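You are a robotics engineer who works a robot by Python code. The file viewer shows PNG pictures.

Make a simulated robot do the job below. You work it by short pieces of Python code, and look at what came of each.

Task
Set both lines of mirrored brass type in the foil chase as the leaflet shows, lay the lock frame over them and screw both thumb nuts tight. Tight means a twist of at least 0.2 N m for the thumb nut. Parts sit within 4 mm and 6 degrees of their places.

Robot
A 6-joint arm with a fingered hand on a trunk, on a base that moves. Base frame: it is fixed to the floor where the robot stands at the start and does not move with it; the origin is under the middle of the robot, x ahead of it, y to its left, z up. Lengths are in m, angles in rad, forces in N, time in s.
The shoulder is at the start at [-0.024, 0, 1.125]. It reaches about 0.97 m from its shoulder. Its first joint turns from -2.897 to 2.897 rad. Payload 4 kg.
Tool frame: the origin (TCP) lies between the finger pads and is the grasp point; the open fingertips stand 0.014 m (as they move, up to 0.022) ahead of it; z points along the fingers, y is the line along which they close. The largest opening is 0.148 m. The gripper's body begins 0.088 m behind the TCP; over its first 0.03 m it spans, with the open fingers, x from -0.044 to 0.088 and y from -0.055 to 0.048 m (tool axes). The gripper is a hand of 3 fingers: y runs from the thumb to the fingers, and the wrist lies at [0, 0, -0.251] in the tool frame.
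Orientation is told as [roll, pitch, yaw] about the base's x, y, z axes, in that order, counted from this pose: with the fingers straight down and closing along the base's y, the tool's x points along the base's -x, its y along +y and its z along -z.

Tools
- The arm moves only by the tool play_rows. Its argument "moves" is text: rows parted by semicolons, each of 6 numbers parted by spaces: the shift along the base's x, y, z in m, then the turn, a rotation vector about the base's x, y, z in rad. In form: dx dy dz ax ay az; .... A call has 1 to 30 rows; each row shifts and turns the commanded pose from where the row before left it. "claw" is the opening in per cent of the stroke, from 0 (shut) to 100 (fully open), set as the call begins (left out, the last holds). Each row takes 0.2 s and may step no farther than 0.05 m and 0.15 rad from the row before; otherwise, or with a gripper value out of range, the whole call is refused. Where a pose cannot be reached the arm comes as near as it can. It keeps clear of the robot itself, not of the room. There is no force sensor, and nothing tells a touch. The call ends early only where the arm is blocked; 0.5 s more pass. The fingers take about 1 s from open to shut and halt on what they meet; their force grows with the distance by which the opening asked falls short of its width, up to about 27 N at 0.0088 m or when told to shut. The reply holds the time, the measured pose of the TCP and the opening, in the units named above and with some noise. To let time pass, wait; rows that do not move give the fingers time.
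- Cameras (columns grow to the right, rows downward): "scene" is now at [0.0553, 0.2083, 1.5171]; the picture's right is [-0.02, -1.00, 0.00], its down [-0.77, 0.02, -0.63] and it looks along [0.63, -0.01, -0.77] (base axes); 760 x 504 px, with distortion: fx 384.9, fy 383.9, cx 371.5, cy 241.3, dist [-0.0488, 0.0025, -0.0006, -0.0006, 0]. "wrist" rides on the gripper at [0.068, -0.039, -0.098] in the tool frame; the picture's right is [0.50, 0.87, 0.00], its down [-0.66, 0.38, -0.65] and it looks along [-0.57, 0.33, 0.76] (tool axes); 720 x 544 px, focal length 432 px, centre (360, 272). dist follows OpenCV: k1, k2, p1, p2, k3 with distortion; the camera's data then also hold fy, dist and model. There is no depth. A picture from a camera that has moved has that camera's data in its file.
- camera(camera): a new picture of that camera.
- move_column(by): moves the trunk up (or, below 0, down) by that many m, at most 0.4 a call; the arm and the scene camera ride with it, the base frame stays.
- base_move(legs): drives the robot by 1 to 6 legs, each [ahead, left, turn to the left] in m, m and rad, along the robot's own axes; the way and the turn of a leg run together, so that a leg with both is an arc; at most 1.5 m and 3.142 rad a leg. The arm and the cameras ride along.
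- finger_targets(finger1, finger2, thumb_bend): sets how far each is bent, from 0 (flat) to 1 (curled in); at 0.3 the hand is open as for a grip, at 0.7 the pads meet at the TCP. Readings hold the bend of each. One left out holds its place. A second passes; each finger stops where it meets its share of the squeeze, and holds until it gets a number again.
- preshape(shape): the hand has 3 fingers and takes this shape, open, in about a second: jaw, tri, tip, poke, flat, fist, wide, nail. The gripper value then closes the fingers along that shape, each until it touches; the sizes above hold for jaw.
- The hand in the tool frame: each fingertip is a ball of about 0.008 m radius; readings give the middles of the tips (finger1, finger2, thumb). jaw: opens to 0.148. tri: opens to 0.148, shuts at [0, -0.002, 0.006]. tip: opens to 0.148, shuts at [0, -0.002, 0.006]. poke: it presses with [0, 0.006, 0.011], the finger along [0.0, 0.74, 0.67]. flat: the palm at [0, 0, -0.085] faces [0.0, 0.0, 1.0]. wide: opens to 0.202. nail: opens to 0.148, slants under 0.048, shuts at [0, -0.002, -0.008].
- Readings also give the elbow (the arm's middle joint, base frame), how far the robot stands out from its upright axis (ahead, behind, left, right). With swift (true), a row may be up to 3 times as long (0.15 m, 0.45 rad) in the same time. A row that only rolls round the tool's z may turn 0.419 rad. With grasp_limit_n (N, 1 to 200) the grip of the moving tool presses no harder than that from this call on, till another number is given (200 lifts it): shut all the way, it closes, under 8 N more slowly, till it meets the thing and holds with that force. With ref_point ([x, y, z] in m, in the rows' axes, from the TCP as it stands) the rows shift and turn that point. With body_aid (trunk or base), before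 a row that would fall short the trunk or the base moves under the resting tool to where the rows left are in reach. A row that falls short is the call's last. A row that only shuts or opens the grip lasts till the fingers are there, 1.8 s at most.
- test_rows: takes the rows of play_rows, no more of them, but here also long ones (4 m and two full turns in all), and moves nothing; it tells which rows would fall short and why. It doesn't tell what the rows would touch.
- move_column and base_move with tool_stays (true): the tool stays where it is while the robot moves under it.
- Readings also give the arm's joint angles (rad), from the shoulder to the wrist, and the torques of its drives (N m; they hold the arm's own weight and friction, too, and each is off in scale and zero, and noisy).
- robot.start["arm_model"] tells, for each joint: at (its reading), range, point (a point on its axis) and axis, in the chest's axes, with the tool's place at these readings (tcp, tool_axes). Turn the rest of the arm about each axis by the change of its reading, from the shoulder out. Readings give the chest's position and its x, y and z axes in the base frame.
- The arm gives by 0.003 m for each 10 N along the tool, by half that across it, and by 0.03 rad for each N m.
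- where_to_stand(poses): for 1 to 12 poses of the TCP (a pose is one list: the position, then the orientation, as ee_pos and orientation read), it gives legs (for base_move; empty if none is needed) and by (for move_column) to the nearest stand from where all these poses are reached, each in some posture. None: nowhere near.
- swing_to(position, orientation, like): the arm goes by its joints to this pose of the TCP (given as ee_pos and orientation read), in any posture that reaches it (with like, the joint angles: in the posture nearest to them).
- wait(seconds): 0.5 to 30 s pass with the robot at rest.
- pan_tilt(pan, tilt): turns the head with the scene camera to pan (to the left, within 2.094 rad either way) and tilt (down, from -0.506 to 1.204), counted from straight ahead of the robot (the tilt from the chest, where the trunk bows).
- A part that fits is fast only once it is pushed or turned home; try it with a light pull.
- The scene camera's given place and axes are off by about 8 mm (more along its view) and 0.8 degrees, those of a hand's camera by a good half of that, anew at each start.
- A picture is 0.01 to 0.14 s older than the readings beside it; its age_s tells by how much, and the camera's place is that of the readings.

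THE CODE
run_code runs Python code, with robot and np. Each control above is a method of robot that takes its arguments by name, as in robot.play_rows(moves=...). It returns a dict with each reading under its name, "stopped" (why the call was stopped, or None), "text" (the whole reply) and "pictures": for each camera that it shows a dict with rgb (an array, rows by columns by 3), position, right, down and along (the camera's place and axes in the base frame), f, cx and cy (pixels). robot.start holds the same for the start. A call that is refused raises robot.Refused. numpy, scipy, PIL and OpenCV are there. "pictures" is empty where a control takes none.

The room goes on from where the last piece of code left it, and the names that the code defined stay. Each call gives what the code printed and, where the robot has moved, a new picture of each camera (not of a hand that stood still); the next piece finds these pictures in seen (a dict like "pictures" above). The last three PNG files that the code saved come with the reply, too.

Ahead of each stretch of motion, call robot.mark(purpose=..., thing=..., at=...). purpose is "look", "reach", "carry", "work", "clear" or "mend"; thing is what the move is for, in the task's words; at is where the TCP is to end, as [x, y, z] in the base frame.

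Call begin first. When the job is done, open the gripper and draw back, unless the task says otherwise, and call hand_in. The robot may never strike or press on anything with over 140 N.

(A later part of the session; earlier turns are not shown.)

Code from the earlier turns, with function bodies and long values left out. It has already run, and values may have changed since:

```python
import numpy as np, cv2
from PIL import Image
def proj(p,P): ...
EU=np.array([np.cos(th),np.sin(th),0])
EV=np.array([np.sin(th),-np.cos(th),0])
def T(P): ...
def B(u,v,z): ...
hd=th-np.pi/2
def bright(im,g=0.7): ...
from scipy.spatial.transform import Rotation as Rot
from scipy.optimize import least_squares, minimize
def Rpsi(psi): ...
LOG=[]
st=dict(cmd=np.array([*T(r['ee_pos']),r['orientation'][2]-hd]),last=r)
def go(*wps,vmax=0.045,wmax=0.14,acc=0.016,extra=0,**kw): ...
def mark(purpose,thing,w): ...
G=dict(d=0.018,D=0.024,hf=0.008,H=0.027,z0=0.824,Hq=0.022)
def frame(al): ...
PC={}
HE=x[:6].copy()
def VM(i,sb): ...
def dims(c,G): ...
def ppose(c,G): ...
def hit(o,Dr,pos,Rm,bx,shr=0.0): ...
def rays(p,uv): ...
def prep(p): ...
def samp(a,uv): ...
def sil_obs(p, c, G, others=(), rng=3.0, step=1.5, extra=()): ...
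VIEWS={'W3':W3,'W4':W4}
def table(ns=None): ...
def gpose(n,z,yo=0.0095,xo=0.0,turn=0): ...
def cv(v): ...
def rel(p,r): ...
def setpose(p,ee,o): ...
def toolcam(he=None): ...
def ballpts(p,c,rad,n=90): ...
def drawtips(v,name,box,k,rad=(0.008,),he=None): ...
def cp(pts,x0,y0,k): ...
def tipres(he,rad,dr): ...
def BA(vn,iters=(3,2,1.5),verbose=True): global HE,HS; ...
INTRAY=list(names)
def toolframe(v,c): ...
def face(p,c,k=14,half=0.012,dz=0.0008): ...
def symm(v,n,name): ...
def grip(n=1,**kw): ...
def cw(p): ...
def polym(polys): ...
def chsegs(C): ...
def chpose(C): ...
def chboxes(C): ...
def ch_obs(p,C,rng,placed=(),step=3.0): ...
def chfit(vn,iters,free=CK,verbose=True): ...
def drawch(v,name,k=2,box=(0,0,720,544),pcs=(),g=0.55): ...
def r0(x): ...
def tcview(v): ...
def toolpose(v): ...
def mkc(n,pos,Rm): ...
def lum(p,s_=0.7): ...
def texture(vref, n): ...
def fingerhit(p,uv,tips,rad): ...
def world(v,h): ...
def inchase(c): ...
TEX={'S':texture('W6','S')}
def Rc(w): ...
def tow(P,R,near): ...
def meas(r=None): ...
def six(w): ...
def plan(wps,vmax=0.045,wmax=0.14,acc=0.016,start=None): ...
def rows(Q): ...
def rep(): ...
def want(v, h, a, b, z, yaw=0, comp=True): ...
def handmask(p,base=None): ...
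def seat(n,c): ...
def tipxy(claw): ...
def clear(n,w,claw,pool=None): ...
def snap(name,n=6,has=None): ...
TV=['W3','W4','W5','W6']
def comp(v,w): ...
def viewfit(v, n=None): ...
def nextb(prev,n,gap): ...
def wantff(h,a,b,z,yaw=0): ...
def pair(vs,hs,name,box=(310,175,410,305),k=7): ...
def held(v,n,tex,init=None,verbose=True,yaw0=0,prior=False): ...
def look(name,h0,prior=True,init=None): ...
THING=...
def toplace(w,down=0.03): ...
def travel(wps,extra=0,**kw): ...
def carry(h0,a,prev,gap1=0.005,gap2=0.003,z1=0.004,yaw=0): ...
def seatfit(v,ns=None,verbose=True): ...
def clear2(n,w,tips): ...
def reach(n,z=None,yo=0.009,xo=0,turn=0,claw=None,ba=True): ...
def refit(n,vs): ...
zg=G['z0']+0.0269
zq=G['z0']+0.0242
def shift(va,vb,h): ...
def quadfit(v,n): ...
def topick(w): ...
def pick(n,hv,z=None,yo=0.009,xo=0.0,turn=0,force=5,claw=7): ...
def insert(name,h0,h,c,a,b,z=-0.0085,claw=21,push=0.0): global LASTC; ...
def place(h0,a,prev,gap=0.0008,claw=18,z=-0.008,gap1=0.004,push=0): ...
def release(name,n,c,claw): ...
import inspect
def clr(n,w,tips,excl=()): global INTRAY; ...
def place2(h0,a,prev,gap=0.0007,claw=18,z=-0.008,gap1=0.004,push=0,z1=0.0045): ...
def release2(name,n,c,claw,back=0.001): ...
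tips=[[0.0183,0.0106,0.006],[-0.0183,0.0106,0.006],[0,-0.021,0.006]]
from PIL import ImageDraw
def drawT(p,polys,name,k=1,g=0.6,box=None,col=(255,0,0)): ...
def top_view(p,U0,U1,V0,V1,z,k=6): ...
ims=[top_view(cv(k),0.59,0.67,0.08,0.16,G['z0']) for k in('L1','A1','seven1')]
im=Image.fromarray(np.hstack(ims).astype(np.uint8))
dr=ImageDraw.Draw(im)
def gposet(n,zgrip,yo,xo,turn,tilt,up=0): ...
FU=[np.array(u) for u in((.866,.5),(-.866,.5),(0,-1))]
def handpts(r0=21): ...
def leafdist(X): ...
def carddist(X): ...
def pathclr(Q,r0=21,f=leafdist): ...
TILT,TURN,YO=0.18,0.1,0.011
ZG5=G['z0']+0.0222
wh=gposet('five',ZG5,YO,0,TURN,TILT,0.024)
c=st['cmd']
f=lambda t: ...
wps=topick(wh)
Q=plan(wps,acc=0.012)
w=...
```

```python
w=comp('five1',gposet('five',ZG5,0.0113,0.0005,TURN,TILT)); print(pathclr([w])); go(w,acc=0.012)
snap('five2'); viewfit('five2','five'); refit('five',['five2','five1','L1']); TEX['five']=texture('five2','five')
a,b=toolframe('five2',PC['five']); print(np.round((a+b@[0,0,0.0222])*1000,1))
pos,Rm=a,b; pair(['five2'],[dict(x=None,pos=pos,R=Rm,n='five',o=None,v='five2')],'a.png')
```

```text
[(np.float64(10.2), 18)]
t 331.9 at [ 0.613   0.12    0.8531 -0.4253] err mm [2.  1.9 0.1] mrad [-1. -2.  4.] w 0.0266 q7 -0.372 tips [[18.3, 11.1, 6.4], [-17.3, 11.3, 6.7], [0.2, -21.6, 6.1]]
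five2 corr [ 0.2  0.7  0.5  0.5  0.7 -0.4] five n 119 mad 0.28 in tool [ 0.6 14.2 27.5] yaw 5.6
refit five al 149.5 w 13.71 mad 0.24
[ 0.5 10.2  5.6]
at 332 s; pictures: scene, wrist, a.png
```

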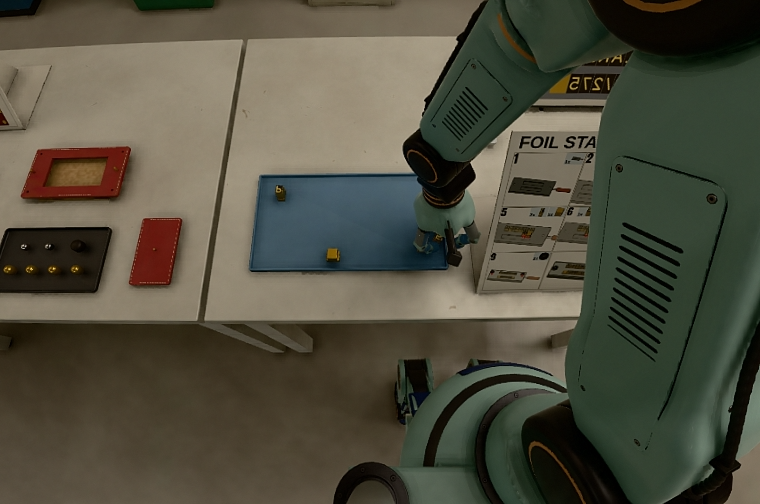

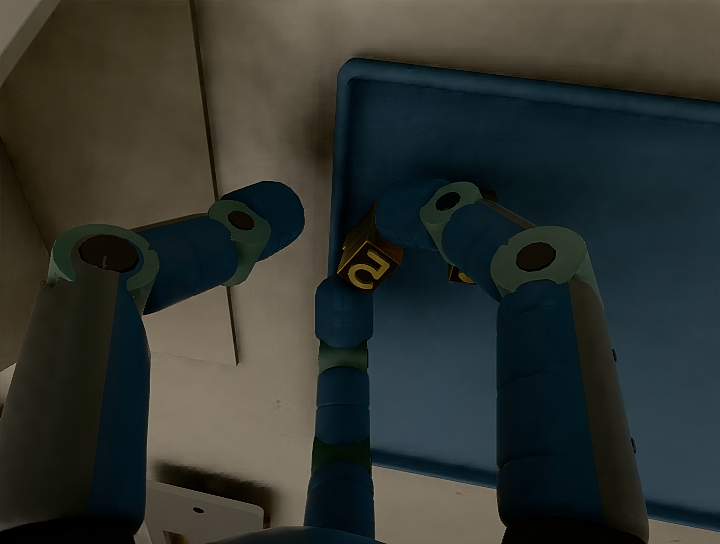

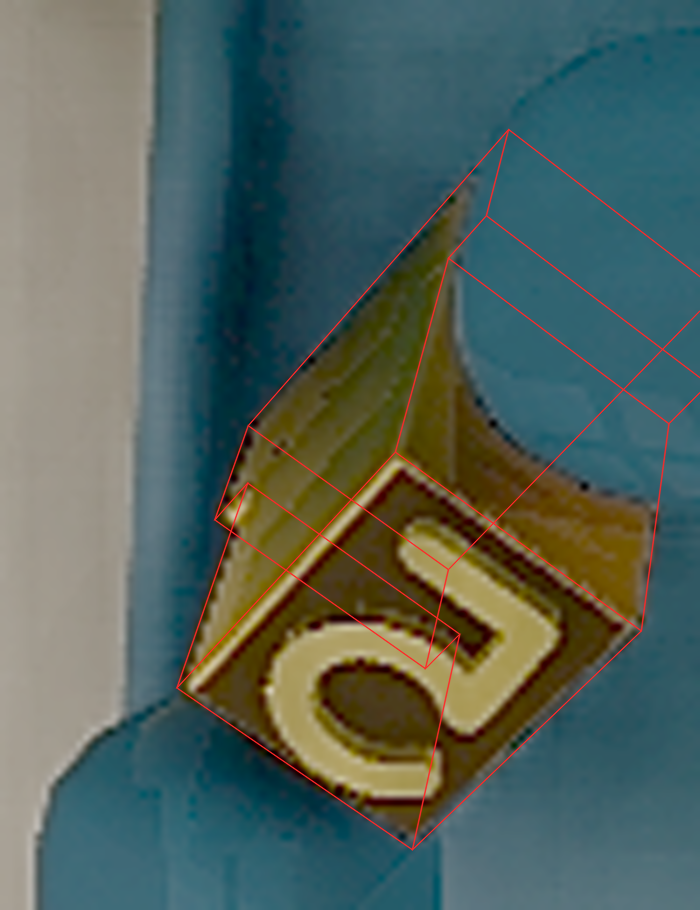

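```python
PC['five']['w']=0.0131; TEX['five']=texture('five2','five')
src=inspect.getsource(held).replace("def held(","def heldt(").replace("x[3:5]/(0.1 if rng else 0.02),x[5]/0.2]","(x[3:5]-init[3:5])/(0.1 if rng else 0.02),(x[5]-init[5])/0.2]")
src=src.replace("if init is None and not PC[n]['q']:","if not PC[n]['q']:").replace("np.r_[a,b,x[2],0,0,c]","np.r_[a,b,x[2],x[3],x[4],c]").replace("for c in(-.1,0,.1)","for c in(-.15,-.1,-.05,0,.05,.1,.15)")
exec(src)
Rb=np.diag([1.,-1,-1])@frame(0); x0=np.r_[a+b@[0,0,0.021],Rot.from_matrix(b@Rb.T).as_rotvec()]; print(x0)
r=grip(claw=7,grasp_limit_n=5)
snap('five3',3); snap('five3'); h0=heldt('five3','five',TEX['five'],x0); pair(['five3'],[h0],'a.png')
```

```text
[ 0.0005  0.0104  0.0068 -0.1835  0.0103  0.1058]
t 337.0 at [ 0.6131  0.12    0.8531 -0.4253] err mm [2.1 1.9 0.1] mrad [-1. -2.  4.] w 0.017 q7 -0.372 tips [[14.4, 5.8, 5.3], [-15.2, 6.4, 4.7], [0.0, -11.9, 3.6]]
tips [[0.0144, 0.0058, 0.0053], [-0.0152, 0.0064, 0.0047], [0.0, -0.0119, 0.0036]] [0.66, 0.66, 0.66] None
held five grip pt [2.14 5.66 2.79] foot [ 3.8  11.77 22.81] rot deg [-16.94   4.56  -0.3 ] ph 0.295 sil 135 0.32
at 337 s; pictures: scene, wrist, a.png
```

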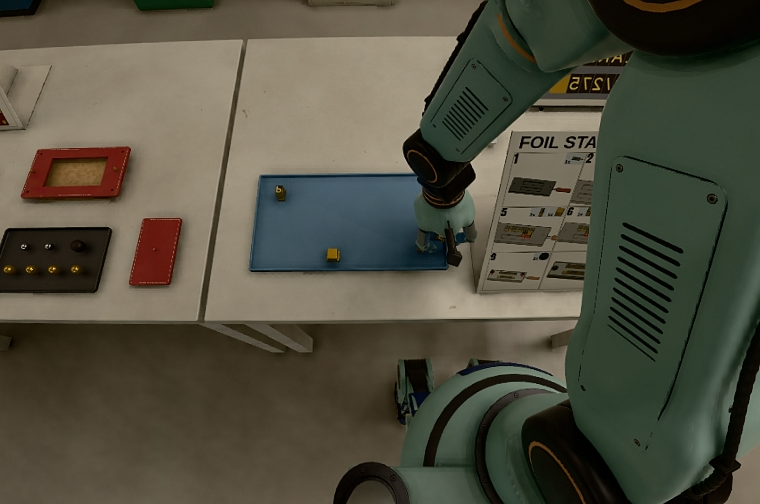

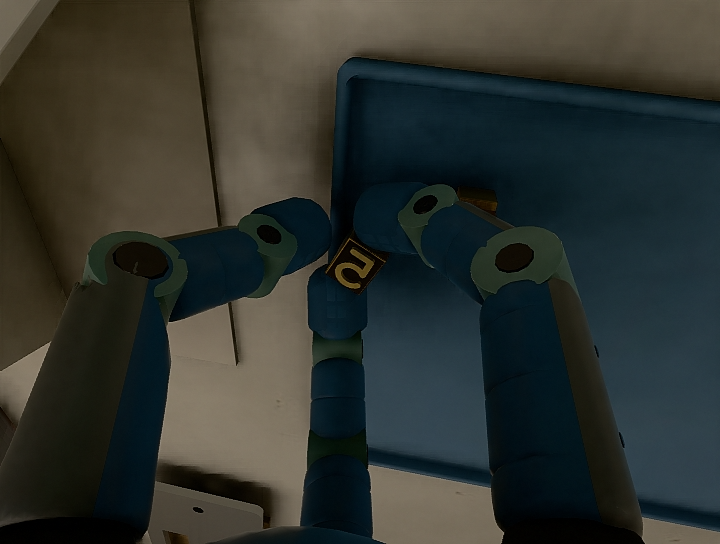

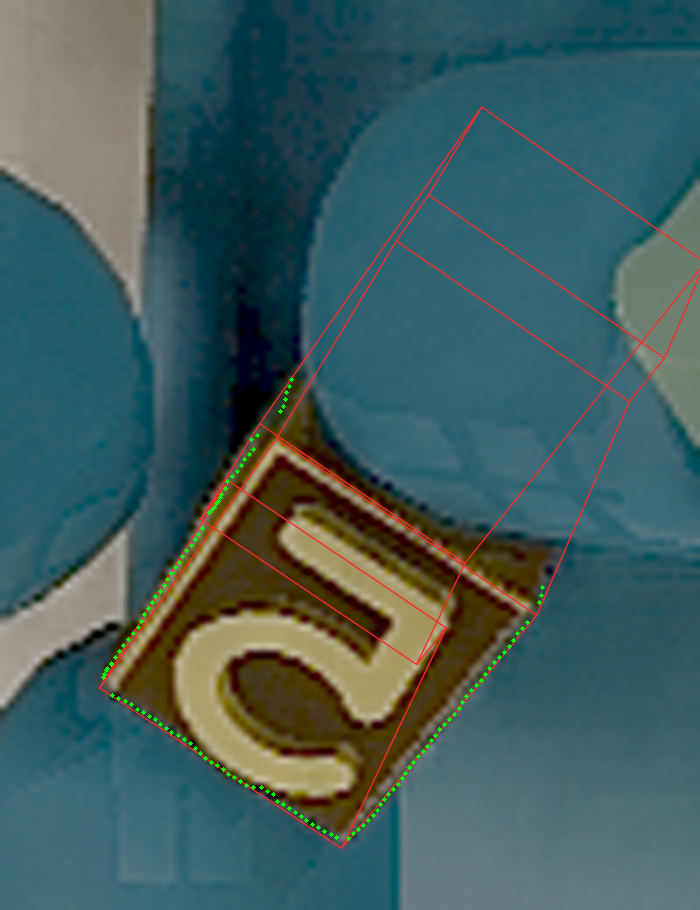

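```python
res_={}
for w_ in (0.0131,0.0134,0.0137,0.0140):
    PC['five']['w']=w_; tex=texture('five2','five')
    xi=np.r_[0,0.005,0.0055,-0.3,0.0,0.0]
    res_[w_]=heldt('five3','five',tex,xi)
PC['five']['w']=0.0137
pair(['five3','five3'],[res_[0.0137],res_[0.0140]],'a.png')
```

```text
held five grip pt [2.13 5.67 2.8 ] foot [ 3.78 11.78 22.82] rot deg [-16.96   4.54  -0.3 ] ph 0.294 sil 136 0.33
held five grip pt [1.1  6.18 4.05] foot [ 2.44 12.41 24.06] rot deg [-17.29   3.67  -0.25] ph 0.257 sil 140 0.26
held five grip pt [0.   6.72 5.38] foot [ 0.99 13.04 25.38] rot deg [-17.53   2.7   -0.2 ] ph 0.235 sil 147 0.19
held five grip pt [-1.27  7.36  6.91] foot [-0.7  13.75 26.91] rot deg [-17.74   1.57  -0.04] ph 0.222 sil 149 0.14
at 337 s; pictures: a.png
```

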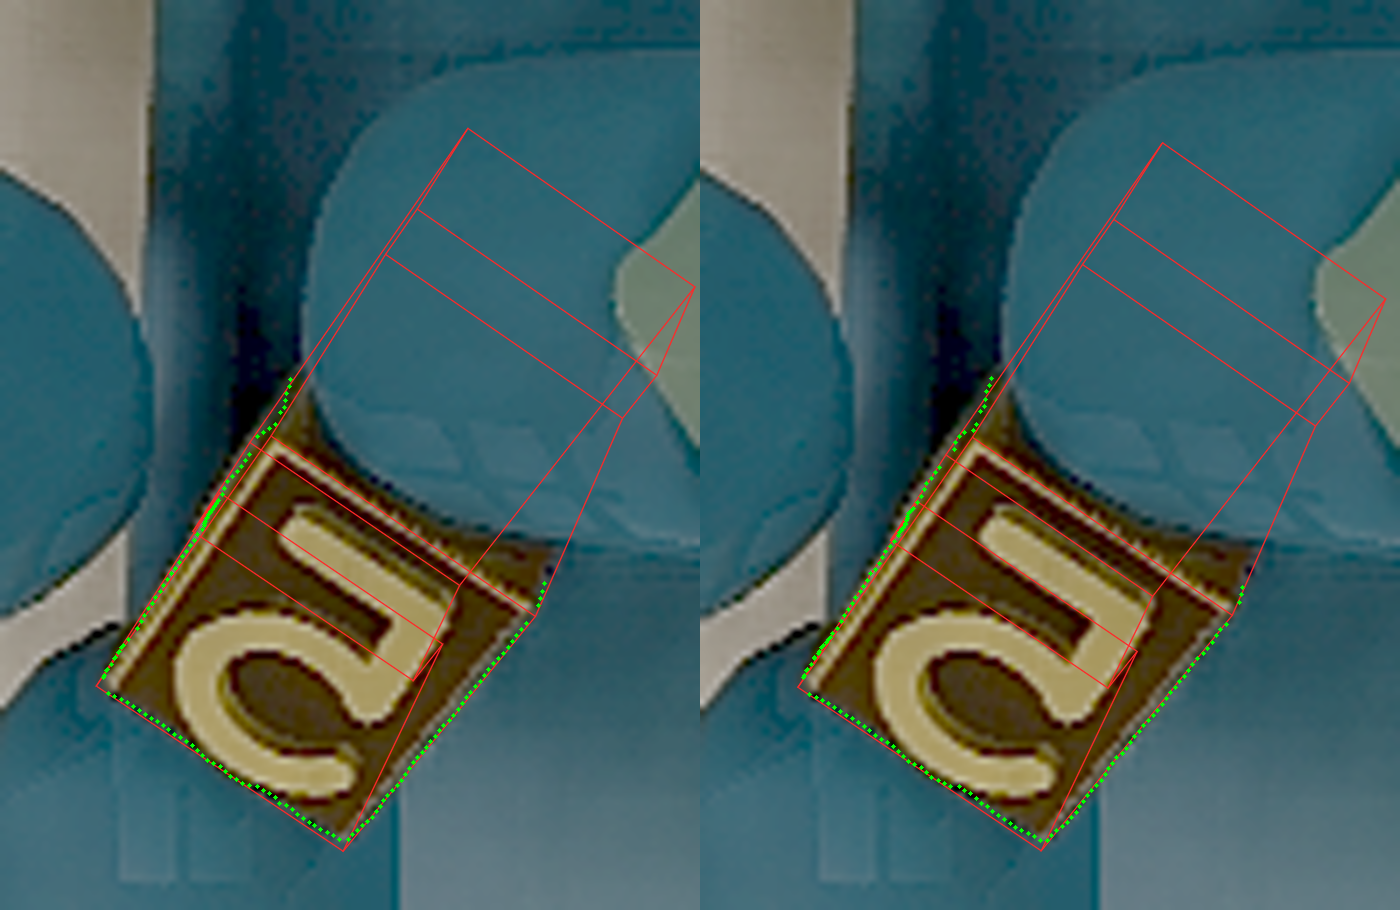

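```python
PC['five']['w']=0.01378; TEX['five']=texture('five2','five'); h0=heldt('five3','five',TEX['five'],np.r_[0,0.005,0.0055,-0.3,0.0,0.0])
am=robot.start['arm_model']; print(am)
print({k:v for k,v in st['last'].items() if k not in('pictures','text')})
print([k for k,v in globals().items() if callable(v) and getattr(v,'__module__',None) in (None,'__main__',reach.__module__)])
```

```text
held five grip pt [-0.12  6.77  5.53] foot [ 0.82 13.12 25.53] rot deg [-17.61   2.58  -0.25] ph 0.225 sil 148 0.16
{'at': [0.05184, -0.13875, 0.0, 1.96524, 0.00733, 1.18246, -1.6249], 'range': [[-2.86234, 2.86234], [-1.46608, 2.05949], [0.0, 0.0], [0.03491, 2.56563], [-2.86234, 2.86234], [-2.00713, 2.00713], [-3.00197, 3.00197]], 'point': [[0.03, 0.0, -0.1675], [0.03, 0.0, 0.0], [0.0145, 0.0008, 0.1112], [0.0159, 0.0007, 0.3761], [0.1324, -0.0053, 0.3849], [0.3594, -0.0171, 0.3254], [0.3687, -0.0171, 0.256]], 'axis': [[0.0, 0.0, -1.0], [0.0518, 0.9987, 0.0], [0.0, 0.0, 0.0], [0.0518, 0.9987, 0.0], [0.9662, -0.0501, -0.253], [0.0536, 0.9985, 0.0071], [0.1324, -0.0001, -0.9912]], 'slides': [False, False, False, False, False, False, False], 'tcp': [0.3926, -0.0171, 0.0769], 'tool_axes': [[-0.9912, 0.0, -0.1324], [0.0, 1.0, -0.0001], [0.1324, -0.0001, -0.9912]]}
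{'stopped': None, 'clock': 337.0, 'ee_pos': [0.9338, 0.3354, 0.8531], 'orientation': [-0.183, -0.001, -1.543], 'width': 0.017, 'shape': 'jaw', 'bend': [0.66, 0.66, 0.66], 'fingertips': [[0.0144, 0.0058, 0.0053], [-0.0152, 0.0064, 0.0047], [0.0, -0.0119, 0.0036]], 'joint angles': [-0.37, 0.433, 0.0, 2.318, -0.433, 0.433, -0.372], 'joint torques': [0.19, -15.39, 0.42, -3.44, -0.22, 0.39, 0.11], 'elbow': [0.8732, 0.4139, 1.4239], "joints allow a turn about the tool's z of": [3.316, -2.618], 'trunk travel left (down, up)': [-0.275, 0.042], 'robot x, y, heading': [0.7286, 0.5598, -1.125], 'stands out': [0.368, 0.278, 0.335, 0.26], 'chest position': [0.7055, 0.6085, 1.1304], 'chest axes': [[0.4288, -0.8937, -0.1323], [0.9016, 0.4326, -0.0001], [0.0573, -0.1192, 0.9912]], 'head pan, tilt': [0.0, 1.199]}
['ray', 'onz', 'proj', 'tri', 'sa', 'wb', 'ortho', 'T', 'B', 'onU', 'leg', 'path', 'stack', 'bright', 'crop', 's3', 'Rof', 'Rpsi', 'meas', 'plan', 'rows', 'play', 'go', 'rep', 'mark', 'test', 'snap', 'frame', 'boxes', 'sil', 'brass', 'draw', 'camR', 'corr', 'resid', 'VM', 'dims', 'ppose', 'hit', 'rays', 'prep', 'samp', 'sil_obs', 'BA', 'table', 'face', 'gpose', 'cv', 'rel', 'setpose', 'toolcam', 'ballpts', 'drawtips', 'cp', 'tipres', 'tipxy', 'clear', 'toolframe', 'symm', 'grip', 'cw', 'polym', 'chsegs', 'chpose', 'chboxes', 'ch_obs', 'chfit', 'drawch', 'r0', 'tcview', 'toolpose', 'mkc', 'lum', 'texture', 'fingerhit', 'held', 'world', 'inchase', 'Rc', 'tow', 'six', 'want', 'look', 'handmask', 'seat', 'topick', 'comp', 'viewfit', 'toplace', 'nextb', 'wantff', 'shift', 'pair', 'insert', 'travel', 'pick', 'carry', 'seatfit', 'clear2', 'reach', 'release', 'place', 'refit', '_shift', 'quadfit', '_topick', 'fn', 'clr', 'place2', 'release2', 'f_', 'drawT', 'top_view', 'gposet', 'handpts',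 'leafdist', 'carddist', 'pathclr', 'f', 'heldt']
at 337 s; pictures: none, as the robot has not moved
```

```python
AMp=np.array(am['point']); AMa=np.array(am['axis']); AMq=np.array(am['at']); JI=[0,1,3,4,5,6]
def fk(q,r):
    R=np.eye(3); t=np.zeros(3); pts=[]
    for i in range(7):
        pts.append(R@AMp[i]+t)
        if i==2: continue
        Ri=Rot.from_rotvec(AMa[i]/np.linalg.norm(AMa[i])*(q[i]-AMq[i])).as_matrix(); t=t+R@(AMp[i]-Ri@AMp[i]); R=R@Ri
    C=np.array(r['chest axes']).T; c0=np.array(r['chest position'])
    return c0+C@(R@am['tcp']+t),C@R@np.array(am['tool_axes']).T,np.array(pts)@C.T+c0
def ik(w,q0,r):
    P=B(*w[:3]); Rt=Rc(six(w))
    def res(x):
        q=np.zeros(7); q[JI]=x; p,R,_=fk(q,r); return np.r_[p-P,0.3*Rot.from_matrix(R@Rt.T).as_rotvec()]
    so=least_squares(res,np.array(q0)[JI]); q=np.zeros(7); q[JI]=so.x; return q,np.abs(so.fun).max()
def armclr(q,r):
    _,_,pts=fk(q,r); X=np.vstack([np.linspace(pts[3],pts[4],6),np.linspace(pts[4],pts[5],20),np.linspace(pts[5],pts[6],5)]); return round(float(leafdist(X).min()*1000),1),round(float(carddist(X).min()*1000),1)
r=st['last']; p,R,pts=fk(r['joint angles'],r); print(p-r['ee_pos'],pts[3],r['elbow'])
out=[]
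for w_,r in LOG:
    if w_[0]<0.45 and w_[2]<0.9: out.append((armclr(r['joint angles'],r),np.round(w_[:4],3).tolist(),r['joint angles'],r['chest position']))
out.sort(key=lambda x:x[0][0]); print(*out[:3],sep='\n'); print(out[-1])
w=wantff(h0,-0.0211,nextb('seven','five',0.0007),-0.007,0); print(w)
rr=VIEWS['seven6r']['read']; q,e=ik(w,rr['joint angles'],rr); print(q,e,armclr(q,rr),armclr(rr['joint angles'],rr))
```

```text
[0.0001 0.     0.0012] [0.876  0.4134 1.4239] [0.8732, 0.4139, 1.4239]
((101.5, 239.5), [0.279, 0.294, 0.861, -3.044], [0.45, 0.691, 0.0, 1.651, 0.054, 0.66, 0.974], [0.7056, 0.6086, 1.1304])
((101.6, 239.9), [0.28, 0.294, 0.861, -3.044], [0.449, 0.689, 0.0, 1.653, 0.052, 0.658, 0.977], [0.7054, 0.6085, 1.1304])
((105.0, 233.8), [0.246, 0.297, 0.86, -3.037], [0.503, 0.742, 0.0, 1.55, 0.059, 0.735, 0.913], [0.7055, 0.6084, 1.1304])
((137.1, 208.4), [0.33, 0.332, 0.872, -3.052], [0.337, 0.703, 0.0, 1.566, 0.014, 0.752, 1.133], [0.7054, 0.6084, 1.1304])
[ 0.3048  0.2918  0.8629 -3.0534  0.1976 -0.2406]
[0.5266 0.7997 0.     1.4634 0.3413 1.0134 0.7288] 1.1722333255098036e-09 (104.9, 226.9) (105.5, 236.1)
at 337 s; pictures: none, as the robot has not moved
```

```python
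src2=src.replace("def heldt(","def heldp(").replace("return np.r_[a*wph,e,pr]","return np.r_[a*wph,e,pr,(x[4]-0.0175)/0.003,(x[0]+0.0004)/0.0003]").replace("if not PC[n]['q']:\n        best","if False:\n        best")
exec(src2); h0=heldp('five3','five',TEX['five'],h0['x'])
n='five'; w=wantff(h0,-0.0211,nextb('seven',n,0.004),0.0045,0); c=st['cmd']; f=lambda t:c[3]+(w[3]-c[3])*t
wps=[(c[0]+0.003,c[1]+0.002,c[2]+0.03,*c[3:]),(c[0]+0.022,c[1]+0.03,c[2]+0.06,f(0.03),c[4],c[5]),(0.665,0.32,0.94,f(0.28),0.04,0.05),(0.49,0.36,0.935,f(0.72),w[4]*.7,w[5]*.6),(w[0]+0.01,w[1],w[2]+0.03,*w[3:]),w]
Q=plan(wps,acc=0.012); print([float(x[0]) for x in pathclr(Q,14)]); print(min(float(x[0]) for x in pathclr(Q,14,f=carddist)))
if min(x[0] for x in pathclr(Q,14))>5:
    INTRAY.remove(n); mark('carry',THING[n],w-[0.002,0,0.012,0,0,0]); travel(wps,extra=1)
    h,c=look(n+'4',h0); pair([h0['v'],n+'4'],[h0,h],'a.png')
```

```text
held five grip pt [-0.75  7.04  6.17] foot [-0.29 13.4  26.18] rot deg [-17.62   1.31   0.1 ] ph 0.219 sil 147 0.24
[11.3, 10.2, 9.1, 20.3, 41.7, 64.6, 85.8, 107.7, 124.4, 129.8, 129.4, 126.4, 123.2, 121.8, 123.9, 126.7, 128.4, 128.9, 123.4, 112.9, 99.9, 85.4, 70.3, 66.1, 66.7, 67.6]
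107.5
rows 25 wmax 0.14
t 342.9 at [ 0.3086  0.2927  0.8742 -3.0415] err mm [ 0.4  0.8 -0.9] mrad [ 6. -2.  3.] w 0.017 q7 0.71 tips [[14.0, 4.7, 5.3], [-15.2, 6.4, 4.7], [0.0, -11.9, 3.6]]
five4 view corr [-0.   0.1 -0.5  0.5 -0.9 -4. ] shift px [ 0.65  0.53  0.   -0.  ]
held five grip pt [-0.73  6.46  6.23] foot [-0.27 10.62 26.81] rot deg [-11.4    1.36   0.72] ph 0.392 sil 72 0.22
in chase mm [-20.95  39.72   4.17] deg [ 6.12 -0.08 -0.72]
at 343 s; pictures: scene, wrist, a.png
```

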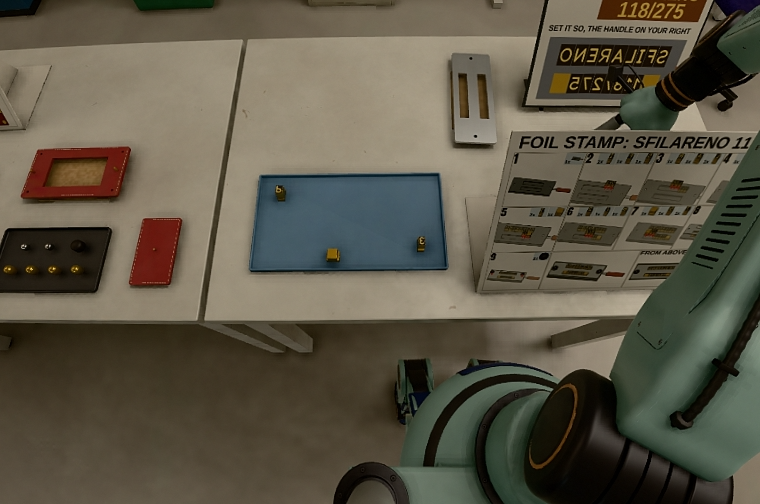

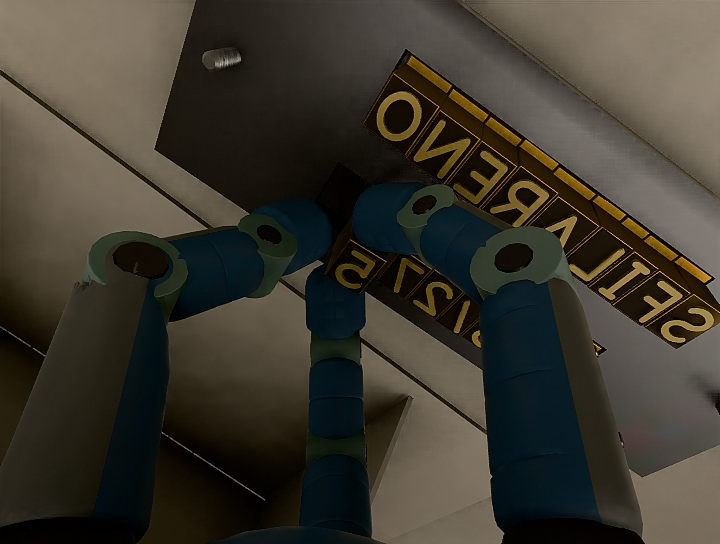

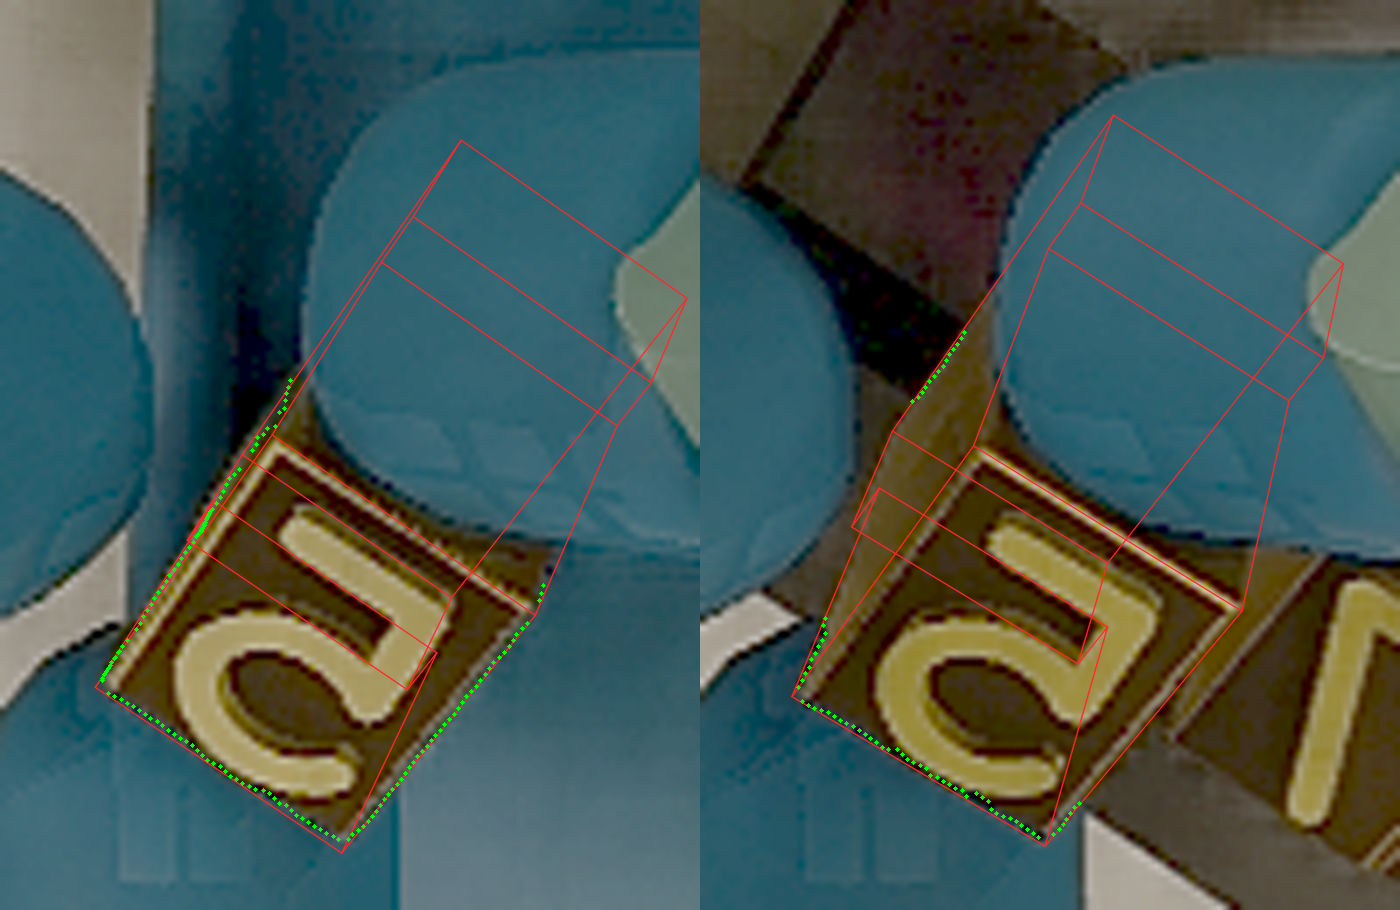

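```python
for i in range(2): h=held('five4','five',TEX['five'],h['x'],prior=True)
h0=h; c=world('five4',h); print(inchase(c))
go(want('five4',h,-0.0211,nextb('seven','five',0.0009),0.0012,0),extra=1)
h,c=look('five5',h0); print('target b',nextb('seven','five',0.0009)); pair([h0['v'],'five5'],[h0,h],'a.png')
```

```text
held five grip pt [-0.74  6.47  6.25] foot [-0.25 10.59 26.84] rot deg [-11.3    1.42   0.72] ph 0.393 sil 72 0.18
held five grip pt [-0.74  6.47  6.25] foot [-0.23 10.59 26.84] rot deg [-11.31   1.47   0.78] ph 0.393 sil 73 0.19
(array([-0.0209,  0.0398,  0.0041]), array([ 0.1085, -0.003 , -0.0139]))
t 346.1 at [ 0.3068  0.294   0.8726 -3.0296] err mm [0.6 2.1 0.9] mrad [ 5. -1. -3.] w 0.017 q7 0.777 tips [[14.0, 4.7, 5.3], [-15.2, 6.4, 4.7], [0.0, -11.9, 3.6]]
five5 view corr [-0.9  1.1 -1.3  0.7  1.1 -4. ] shift px [ 0.02 -0.01  0.   -0.  ]
held five grip pt [-0.74  6.47  6.27] foot [-0.22 10.5  26.87] rot deg [-11.07   1.49   0.78] ph 0.412 sil 76 0.14
in chase mm [-21.09  34.61   2.07] deg [ 0.46 -0.07 -0.05]
target b 0.03459012279451226
at 346 s; pictures: scene, wrist, a.png
```

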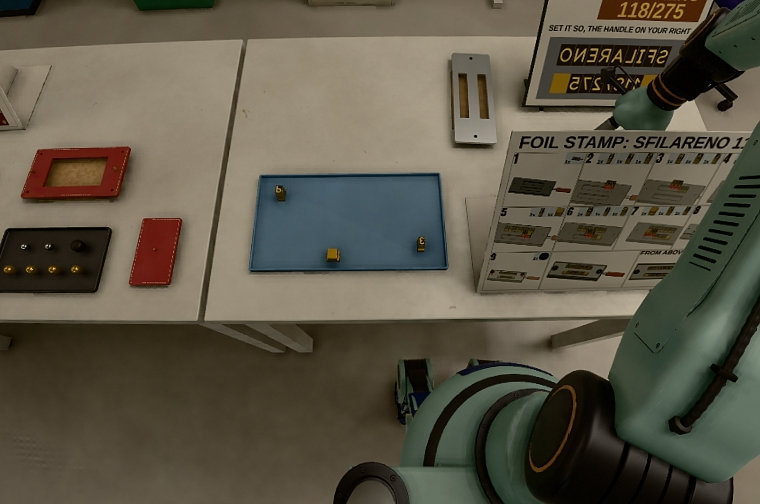

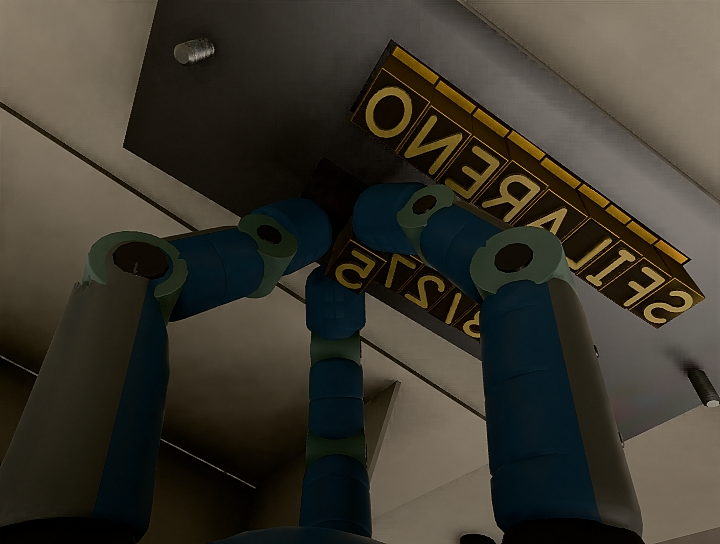

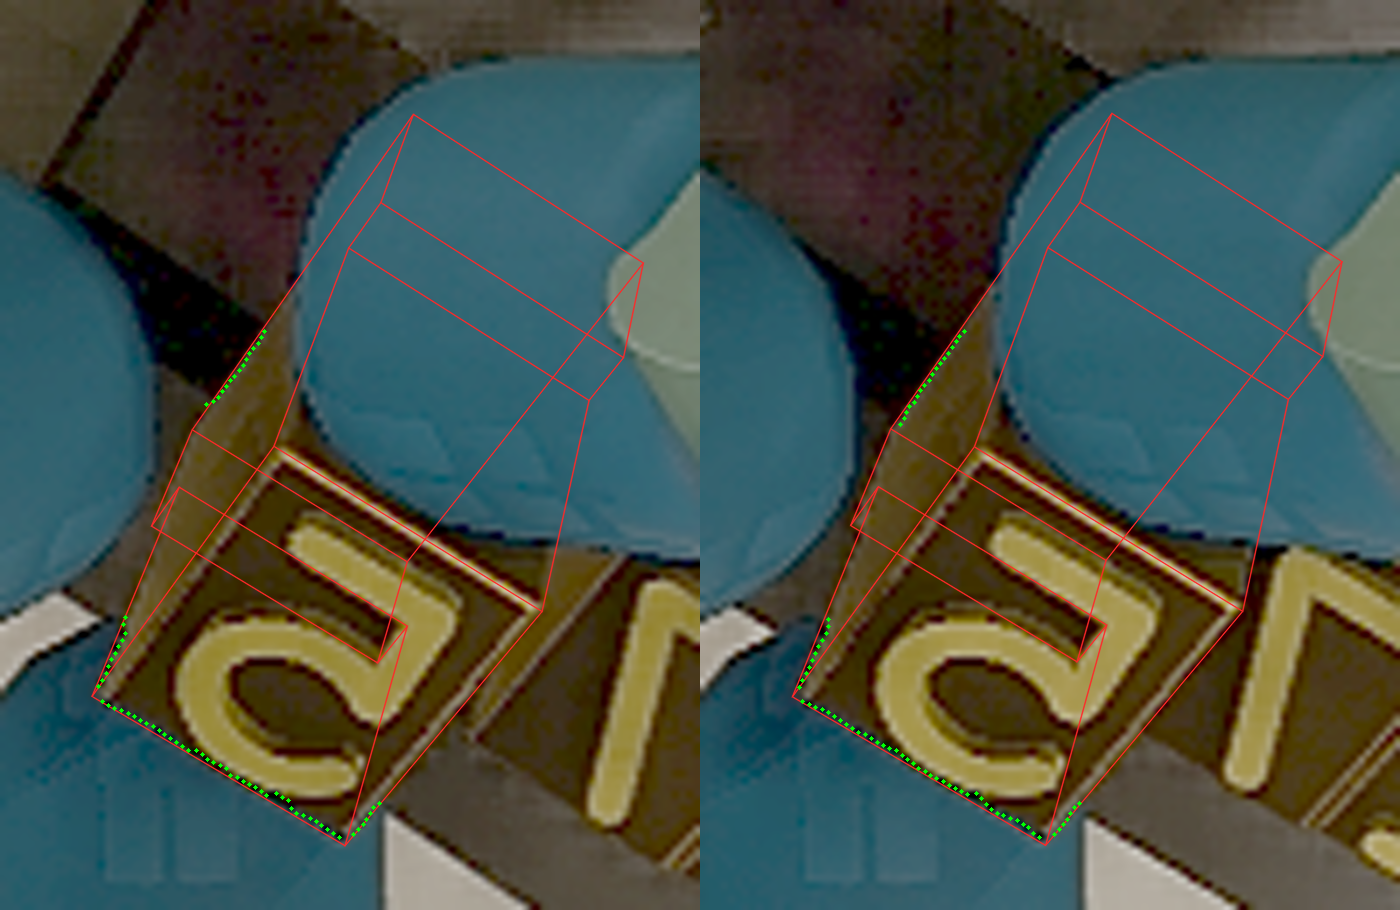

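```python
h,c=insert('five6',h0,h,c,-0.0211,nextb('seven','five',0.0008),-0.0072,17.5,0.0018)
```

```text
t 349.7 at [ 0.305   0.2935  0.8637 -3.0316] err mm [0.7 1.4 1.2] mrad [ 3. -2. -3.] w 0.017 q7 0.77 tips [[14.0, 4.7, 5.3], [-15.2, 6.4, 4.7], [0.0, -11.9, 3.6]]
five6i view corr [-0.2  1.  -1.7  0.6  0.8 -2.3] shift px [-1.62  0.23 -0.01 -0.  ]
held five grip pt [-0.9   5.96  6.1 ] foot [-0.34  9.88 26.72] rot deg [-10.76   1.63   0.85] ph 0.410 sil 67 0.25
in chase mm [-21.49  34.02  -6.94] deg [ 0.79 -0.21 -0.14]
t 351.1 at [ 0.3062  0.2942  0.8641 -3.0325] err mm [1.9 2.1 1.6] mrad [ 2. -4. -2.] w 0.0256 q7 0.77 tips [[17.1, 10.9, 5.6], [-18.0, 11.6, 5.7], [0.4, -20.6, 5.8]]
tips [[0.0171, 0.0109, 0.0056], [-0.018, 0.0116, 0.0057], [0.0004, -0.0206, 0.0058]] [0.64, 0.63, 0.63] None
[-0.46] S a21.2 b-54.79 y1.0 e0.37 [0.19] F a20.9 b-41.80 y0.3 e0.29 [0.38] I a20.8 b-30.67 y-0.1 e0.40 [1.15] L a21.2 b-19.04 y-0.5 e0.75 [0.24] A a20.8 b-5.37 y-0.6 e0.60 [0.28] R a21.3 b9.22 y-0.1 e0.50 [0.07] E a20.6 b22.47 y0.3 e0.54 [-0.13] N a20.7 b35.85 y-0.1 e0.47 [0.61] O a21.2 b51.27 y0.4 e0.32 | left 1.99
[0.94] Qa a-21.8 b-50.68 y0.1 e0.07 [0.24] one_b a-21.5 b-36.56 y1.0 e0.38 [-0.12] one_a a-21.8 b-27.58 y0.2 e0.41 [0.29] eight a-20.8 b-16.34 y0.6 e0.34 [0.26] slash a-21.6 b-4.68 y-0.1 e0.45 [0.61] two a-21.1 b7.43 y0.2 e0.41 [0.49] seven a-21.7 b20.50 y0.4 e0.25 [0.06] five a-21.6 b33.59 y-0.5 e0.40 | left 20.52
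at 351 s; pictures: scene, wrist, a.png
```

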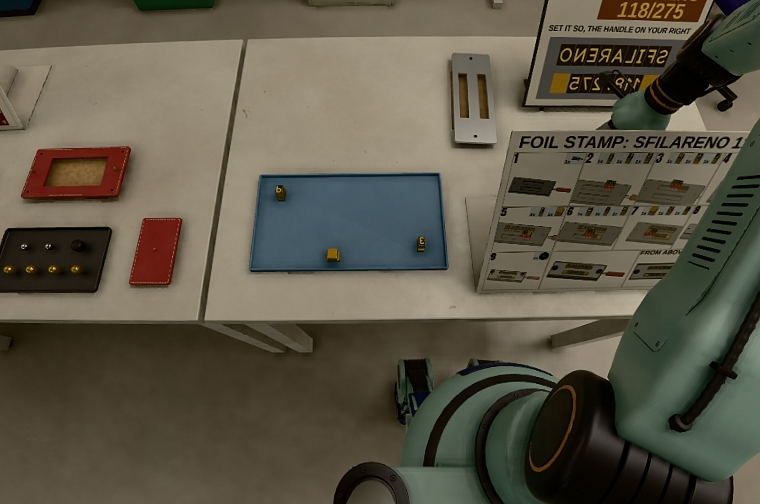

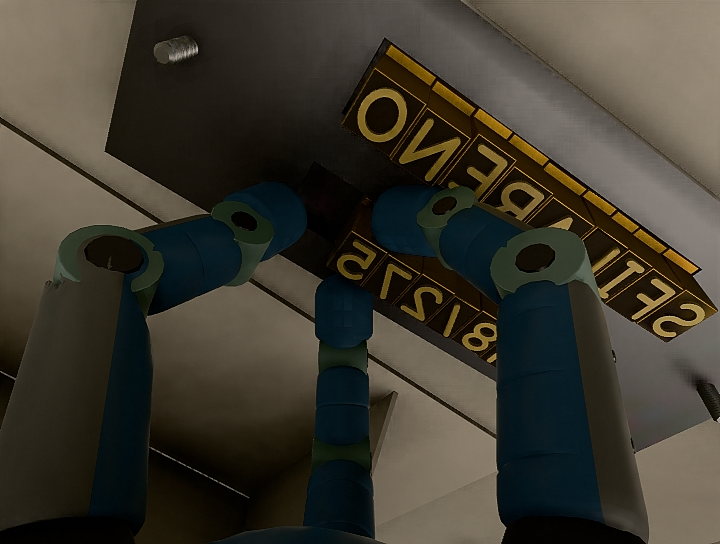

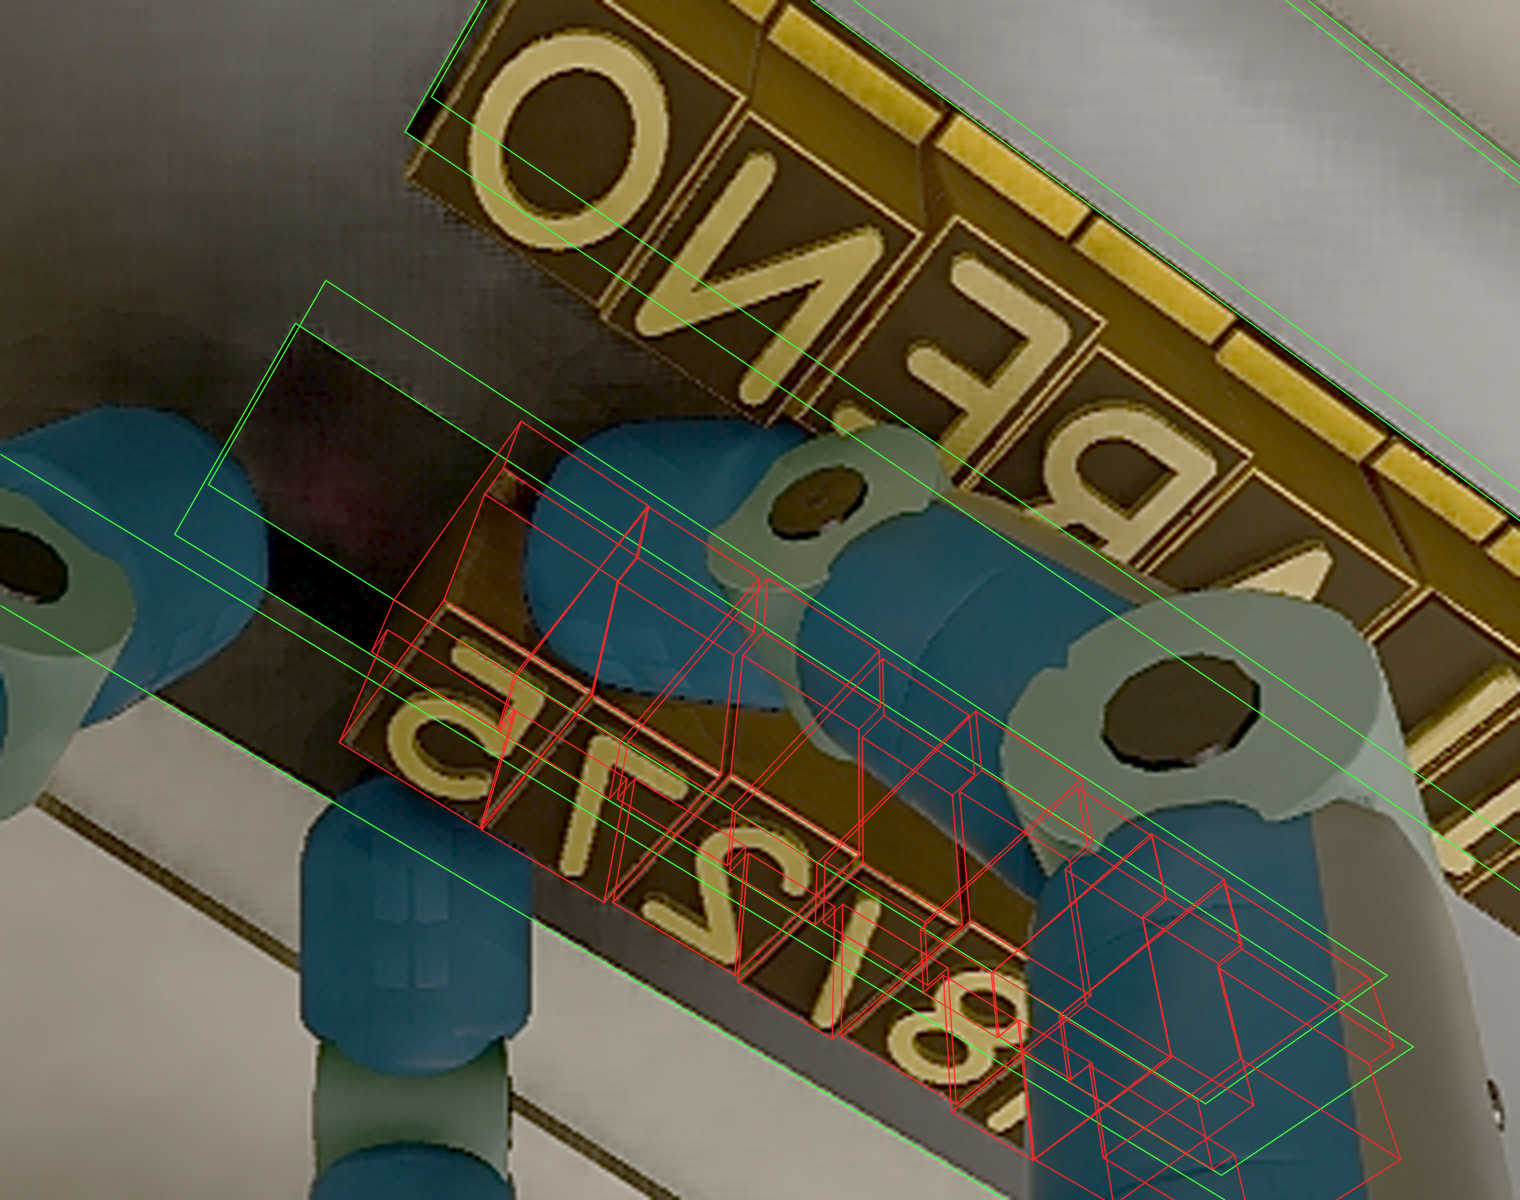

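```python
PC['Qb']['al']+=np.pi
print(gpose('Qb',zq,0.012,0,0), zq-G['z0'])
w=gpose('Qb',zg+0.024,0.012,0,0); Q=plan(topick(w),acc=0.012,wmax=0.19); print(len(Q),min(x[0] for x in pathclr(Q)),min(x[0] for x in pathclr(Q,f=carddist)))
m=reach('Qb',z=zq,yo=0.012); print(m)
```

```text
[0.8119 0.1026 0.8484 1.5392] 0.024347504733370995
30 64.9 117.0
rows 30 wmax 0.18
t 357.5 at [0.8139 0.1051 0.8749 1.5418] err mm [ 2.   2.5 -0.2] mrad [ 3.  0. -5.] w 0.025 q7 -2.157 tips [[18.9, 10.8, 5.8], [-17.7, 10.2, 5.4], [0.4, -20.6, 5.8]]
Qb1 corr [-1.1  0.3 -0.   0.7  1.7 -1.4] Qb n 106 mad 0.10 in tool [ 1.3 13.7 50.9] yaw 0.1
Qb     [0.8124 0.0907] al 268.2 w 18.71
[ 0.0051 -0.0004 -0.0079  0.0025  0.0065  0.0039] 0.8240528058717255
['1.9 Qb', '0.7 Qb', '14.9 Qb']
0.7
at 358 s; pictures: scene, wrist
```

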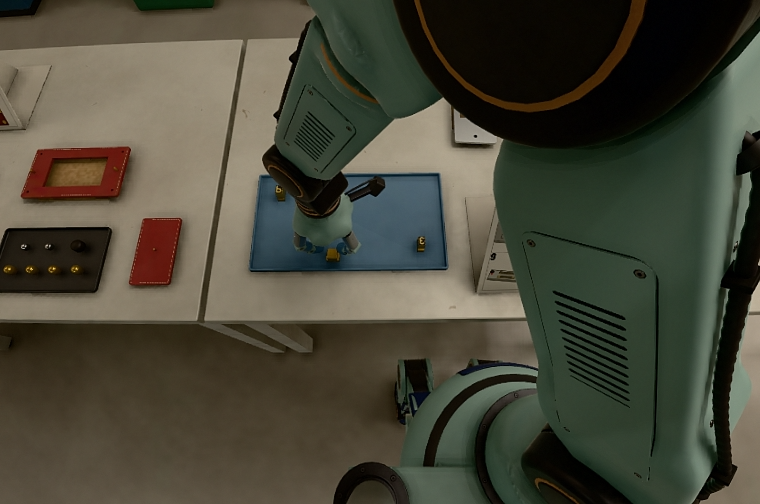

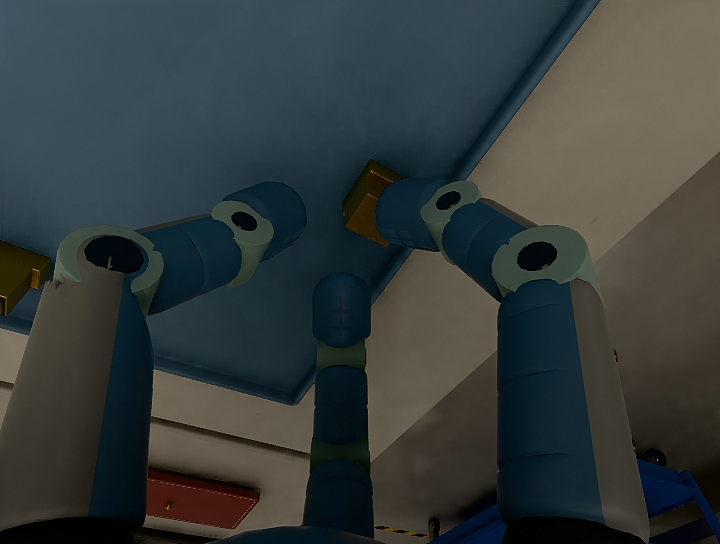

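```python
exec(inspect.getsource(pick).replace("def pick(","def pickq(").replace("go(w,acc=0.012)","go(w,acc=0.012,claw=20.5)"))
h0=pickq('Qb','Qb1',z=zq,yo=0.012,force=5,claw=7)
print([ (k,np.round(VIEWS[k]['read']['fingertips'],4).tolist(),VIEWS[k]['read']['width']) for k in VIEWS if k.startswith('Qa')])
```

```text
t 358.4 at [0.8114 0.1024 0.8497 1.5398] err mm [0.7 1.6 1.2] mrad [ 2.  2. -7.] w 0.0289 q7 -2.129 tips [[19.9, 12.3, 5.9], [-20.0, 11.0, 6.4], [-0.4, -23.5, 6.5]]
Qb2 corr [ 0.6 -0.  -0.8  0.6  0.6 -1.7] Qb n 138 mad 0.18 in tool [ 0.1 12.  24.8] yaw -0.0
refit Qb al 268.2 w 18.85 mad 0.12
t 359.7 at [0.8108 0.1036 0.8503 1.5398] err mm [0.  2.8 1.8] mrad [ 2.  1. -8.] w 0.0097 q7 -2.129 tips [[14.7, 6.9, 7.8], [-15.7, 6.1, 7.0], [-0.8, -12.9, 6.0]]
tips [[0.0147, 0.0069, 0.0078], [-0.0157, 0.0061, 0.007], [-0.0008, -0.0129, 0.006]] [0.65, 0.65, 0.67] None
LIGHT GRIP
held Qb grip pt [1.47 8.67 4.16] foot [-0.41  8.84 25.07] rot deg [-0.53 -5.15  1.42] ph 1.418 sil 157 0.1
[('Qa1', [[0.0206, 0.0121, 0.0057], [-0.0215, 0.012, 0.0056], [0.0001, -0.0243, 0.0054]], 0.0334), ('Qa2', [[0.0206, 0.0121, 0.0057], [-0.0215, 0.012, 0.0056], [0.0001, -0.0243, 0.0054]], 0.0334), ('Qa3', [[0.015, 0.0052, 0.006], [-0.0144, 0.0041, 0.006], [-0.0005, -0.0121, 0.0041]], 0.0168), ('Qa4', [[0.015, 0.0052, 0.006], [-0.0144, 0.0041, 0.006], [-0.0005, -0.0121, 0.0041]], 0.0167), ('Qa5', [[0.015, 0.0052, 0.006], [-0.0144, 0.0041, 0.006], [-0.0005, -0.0121, 0.0041]], 0.0167), ('Qa6i', [[0.015, 0.0052, 0.006], [-0.0144, 0.0041, 0.006], [-0.0005, -0.0121, 0.0041]], 0.0167), ('Qa6r', [[0.0185, 0.0124, 0.0052], [-0.0184, 0.0111, 0.0057], [0.0, -0.0224, 0.0054]], 0.0291)]
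at 360 s; pictures: scene, wrist, a.png
```

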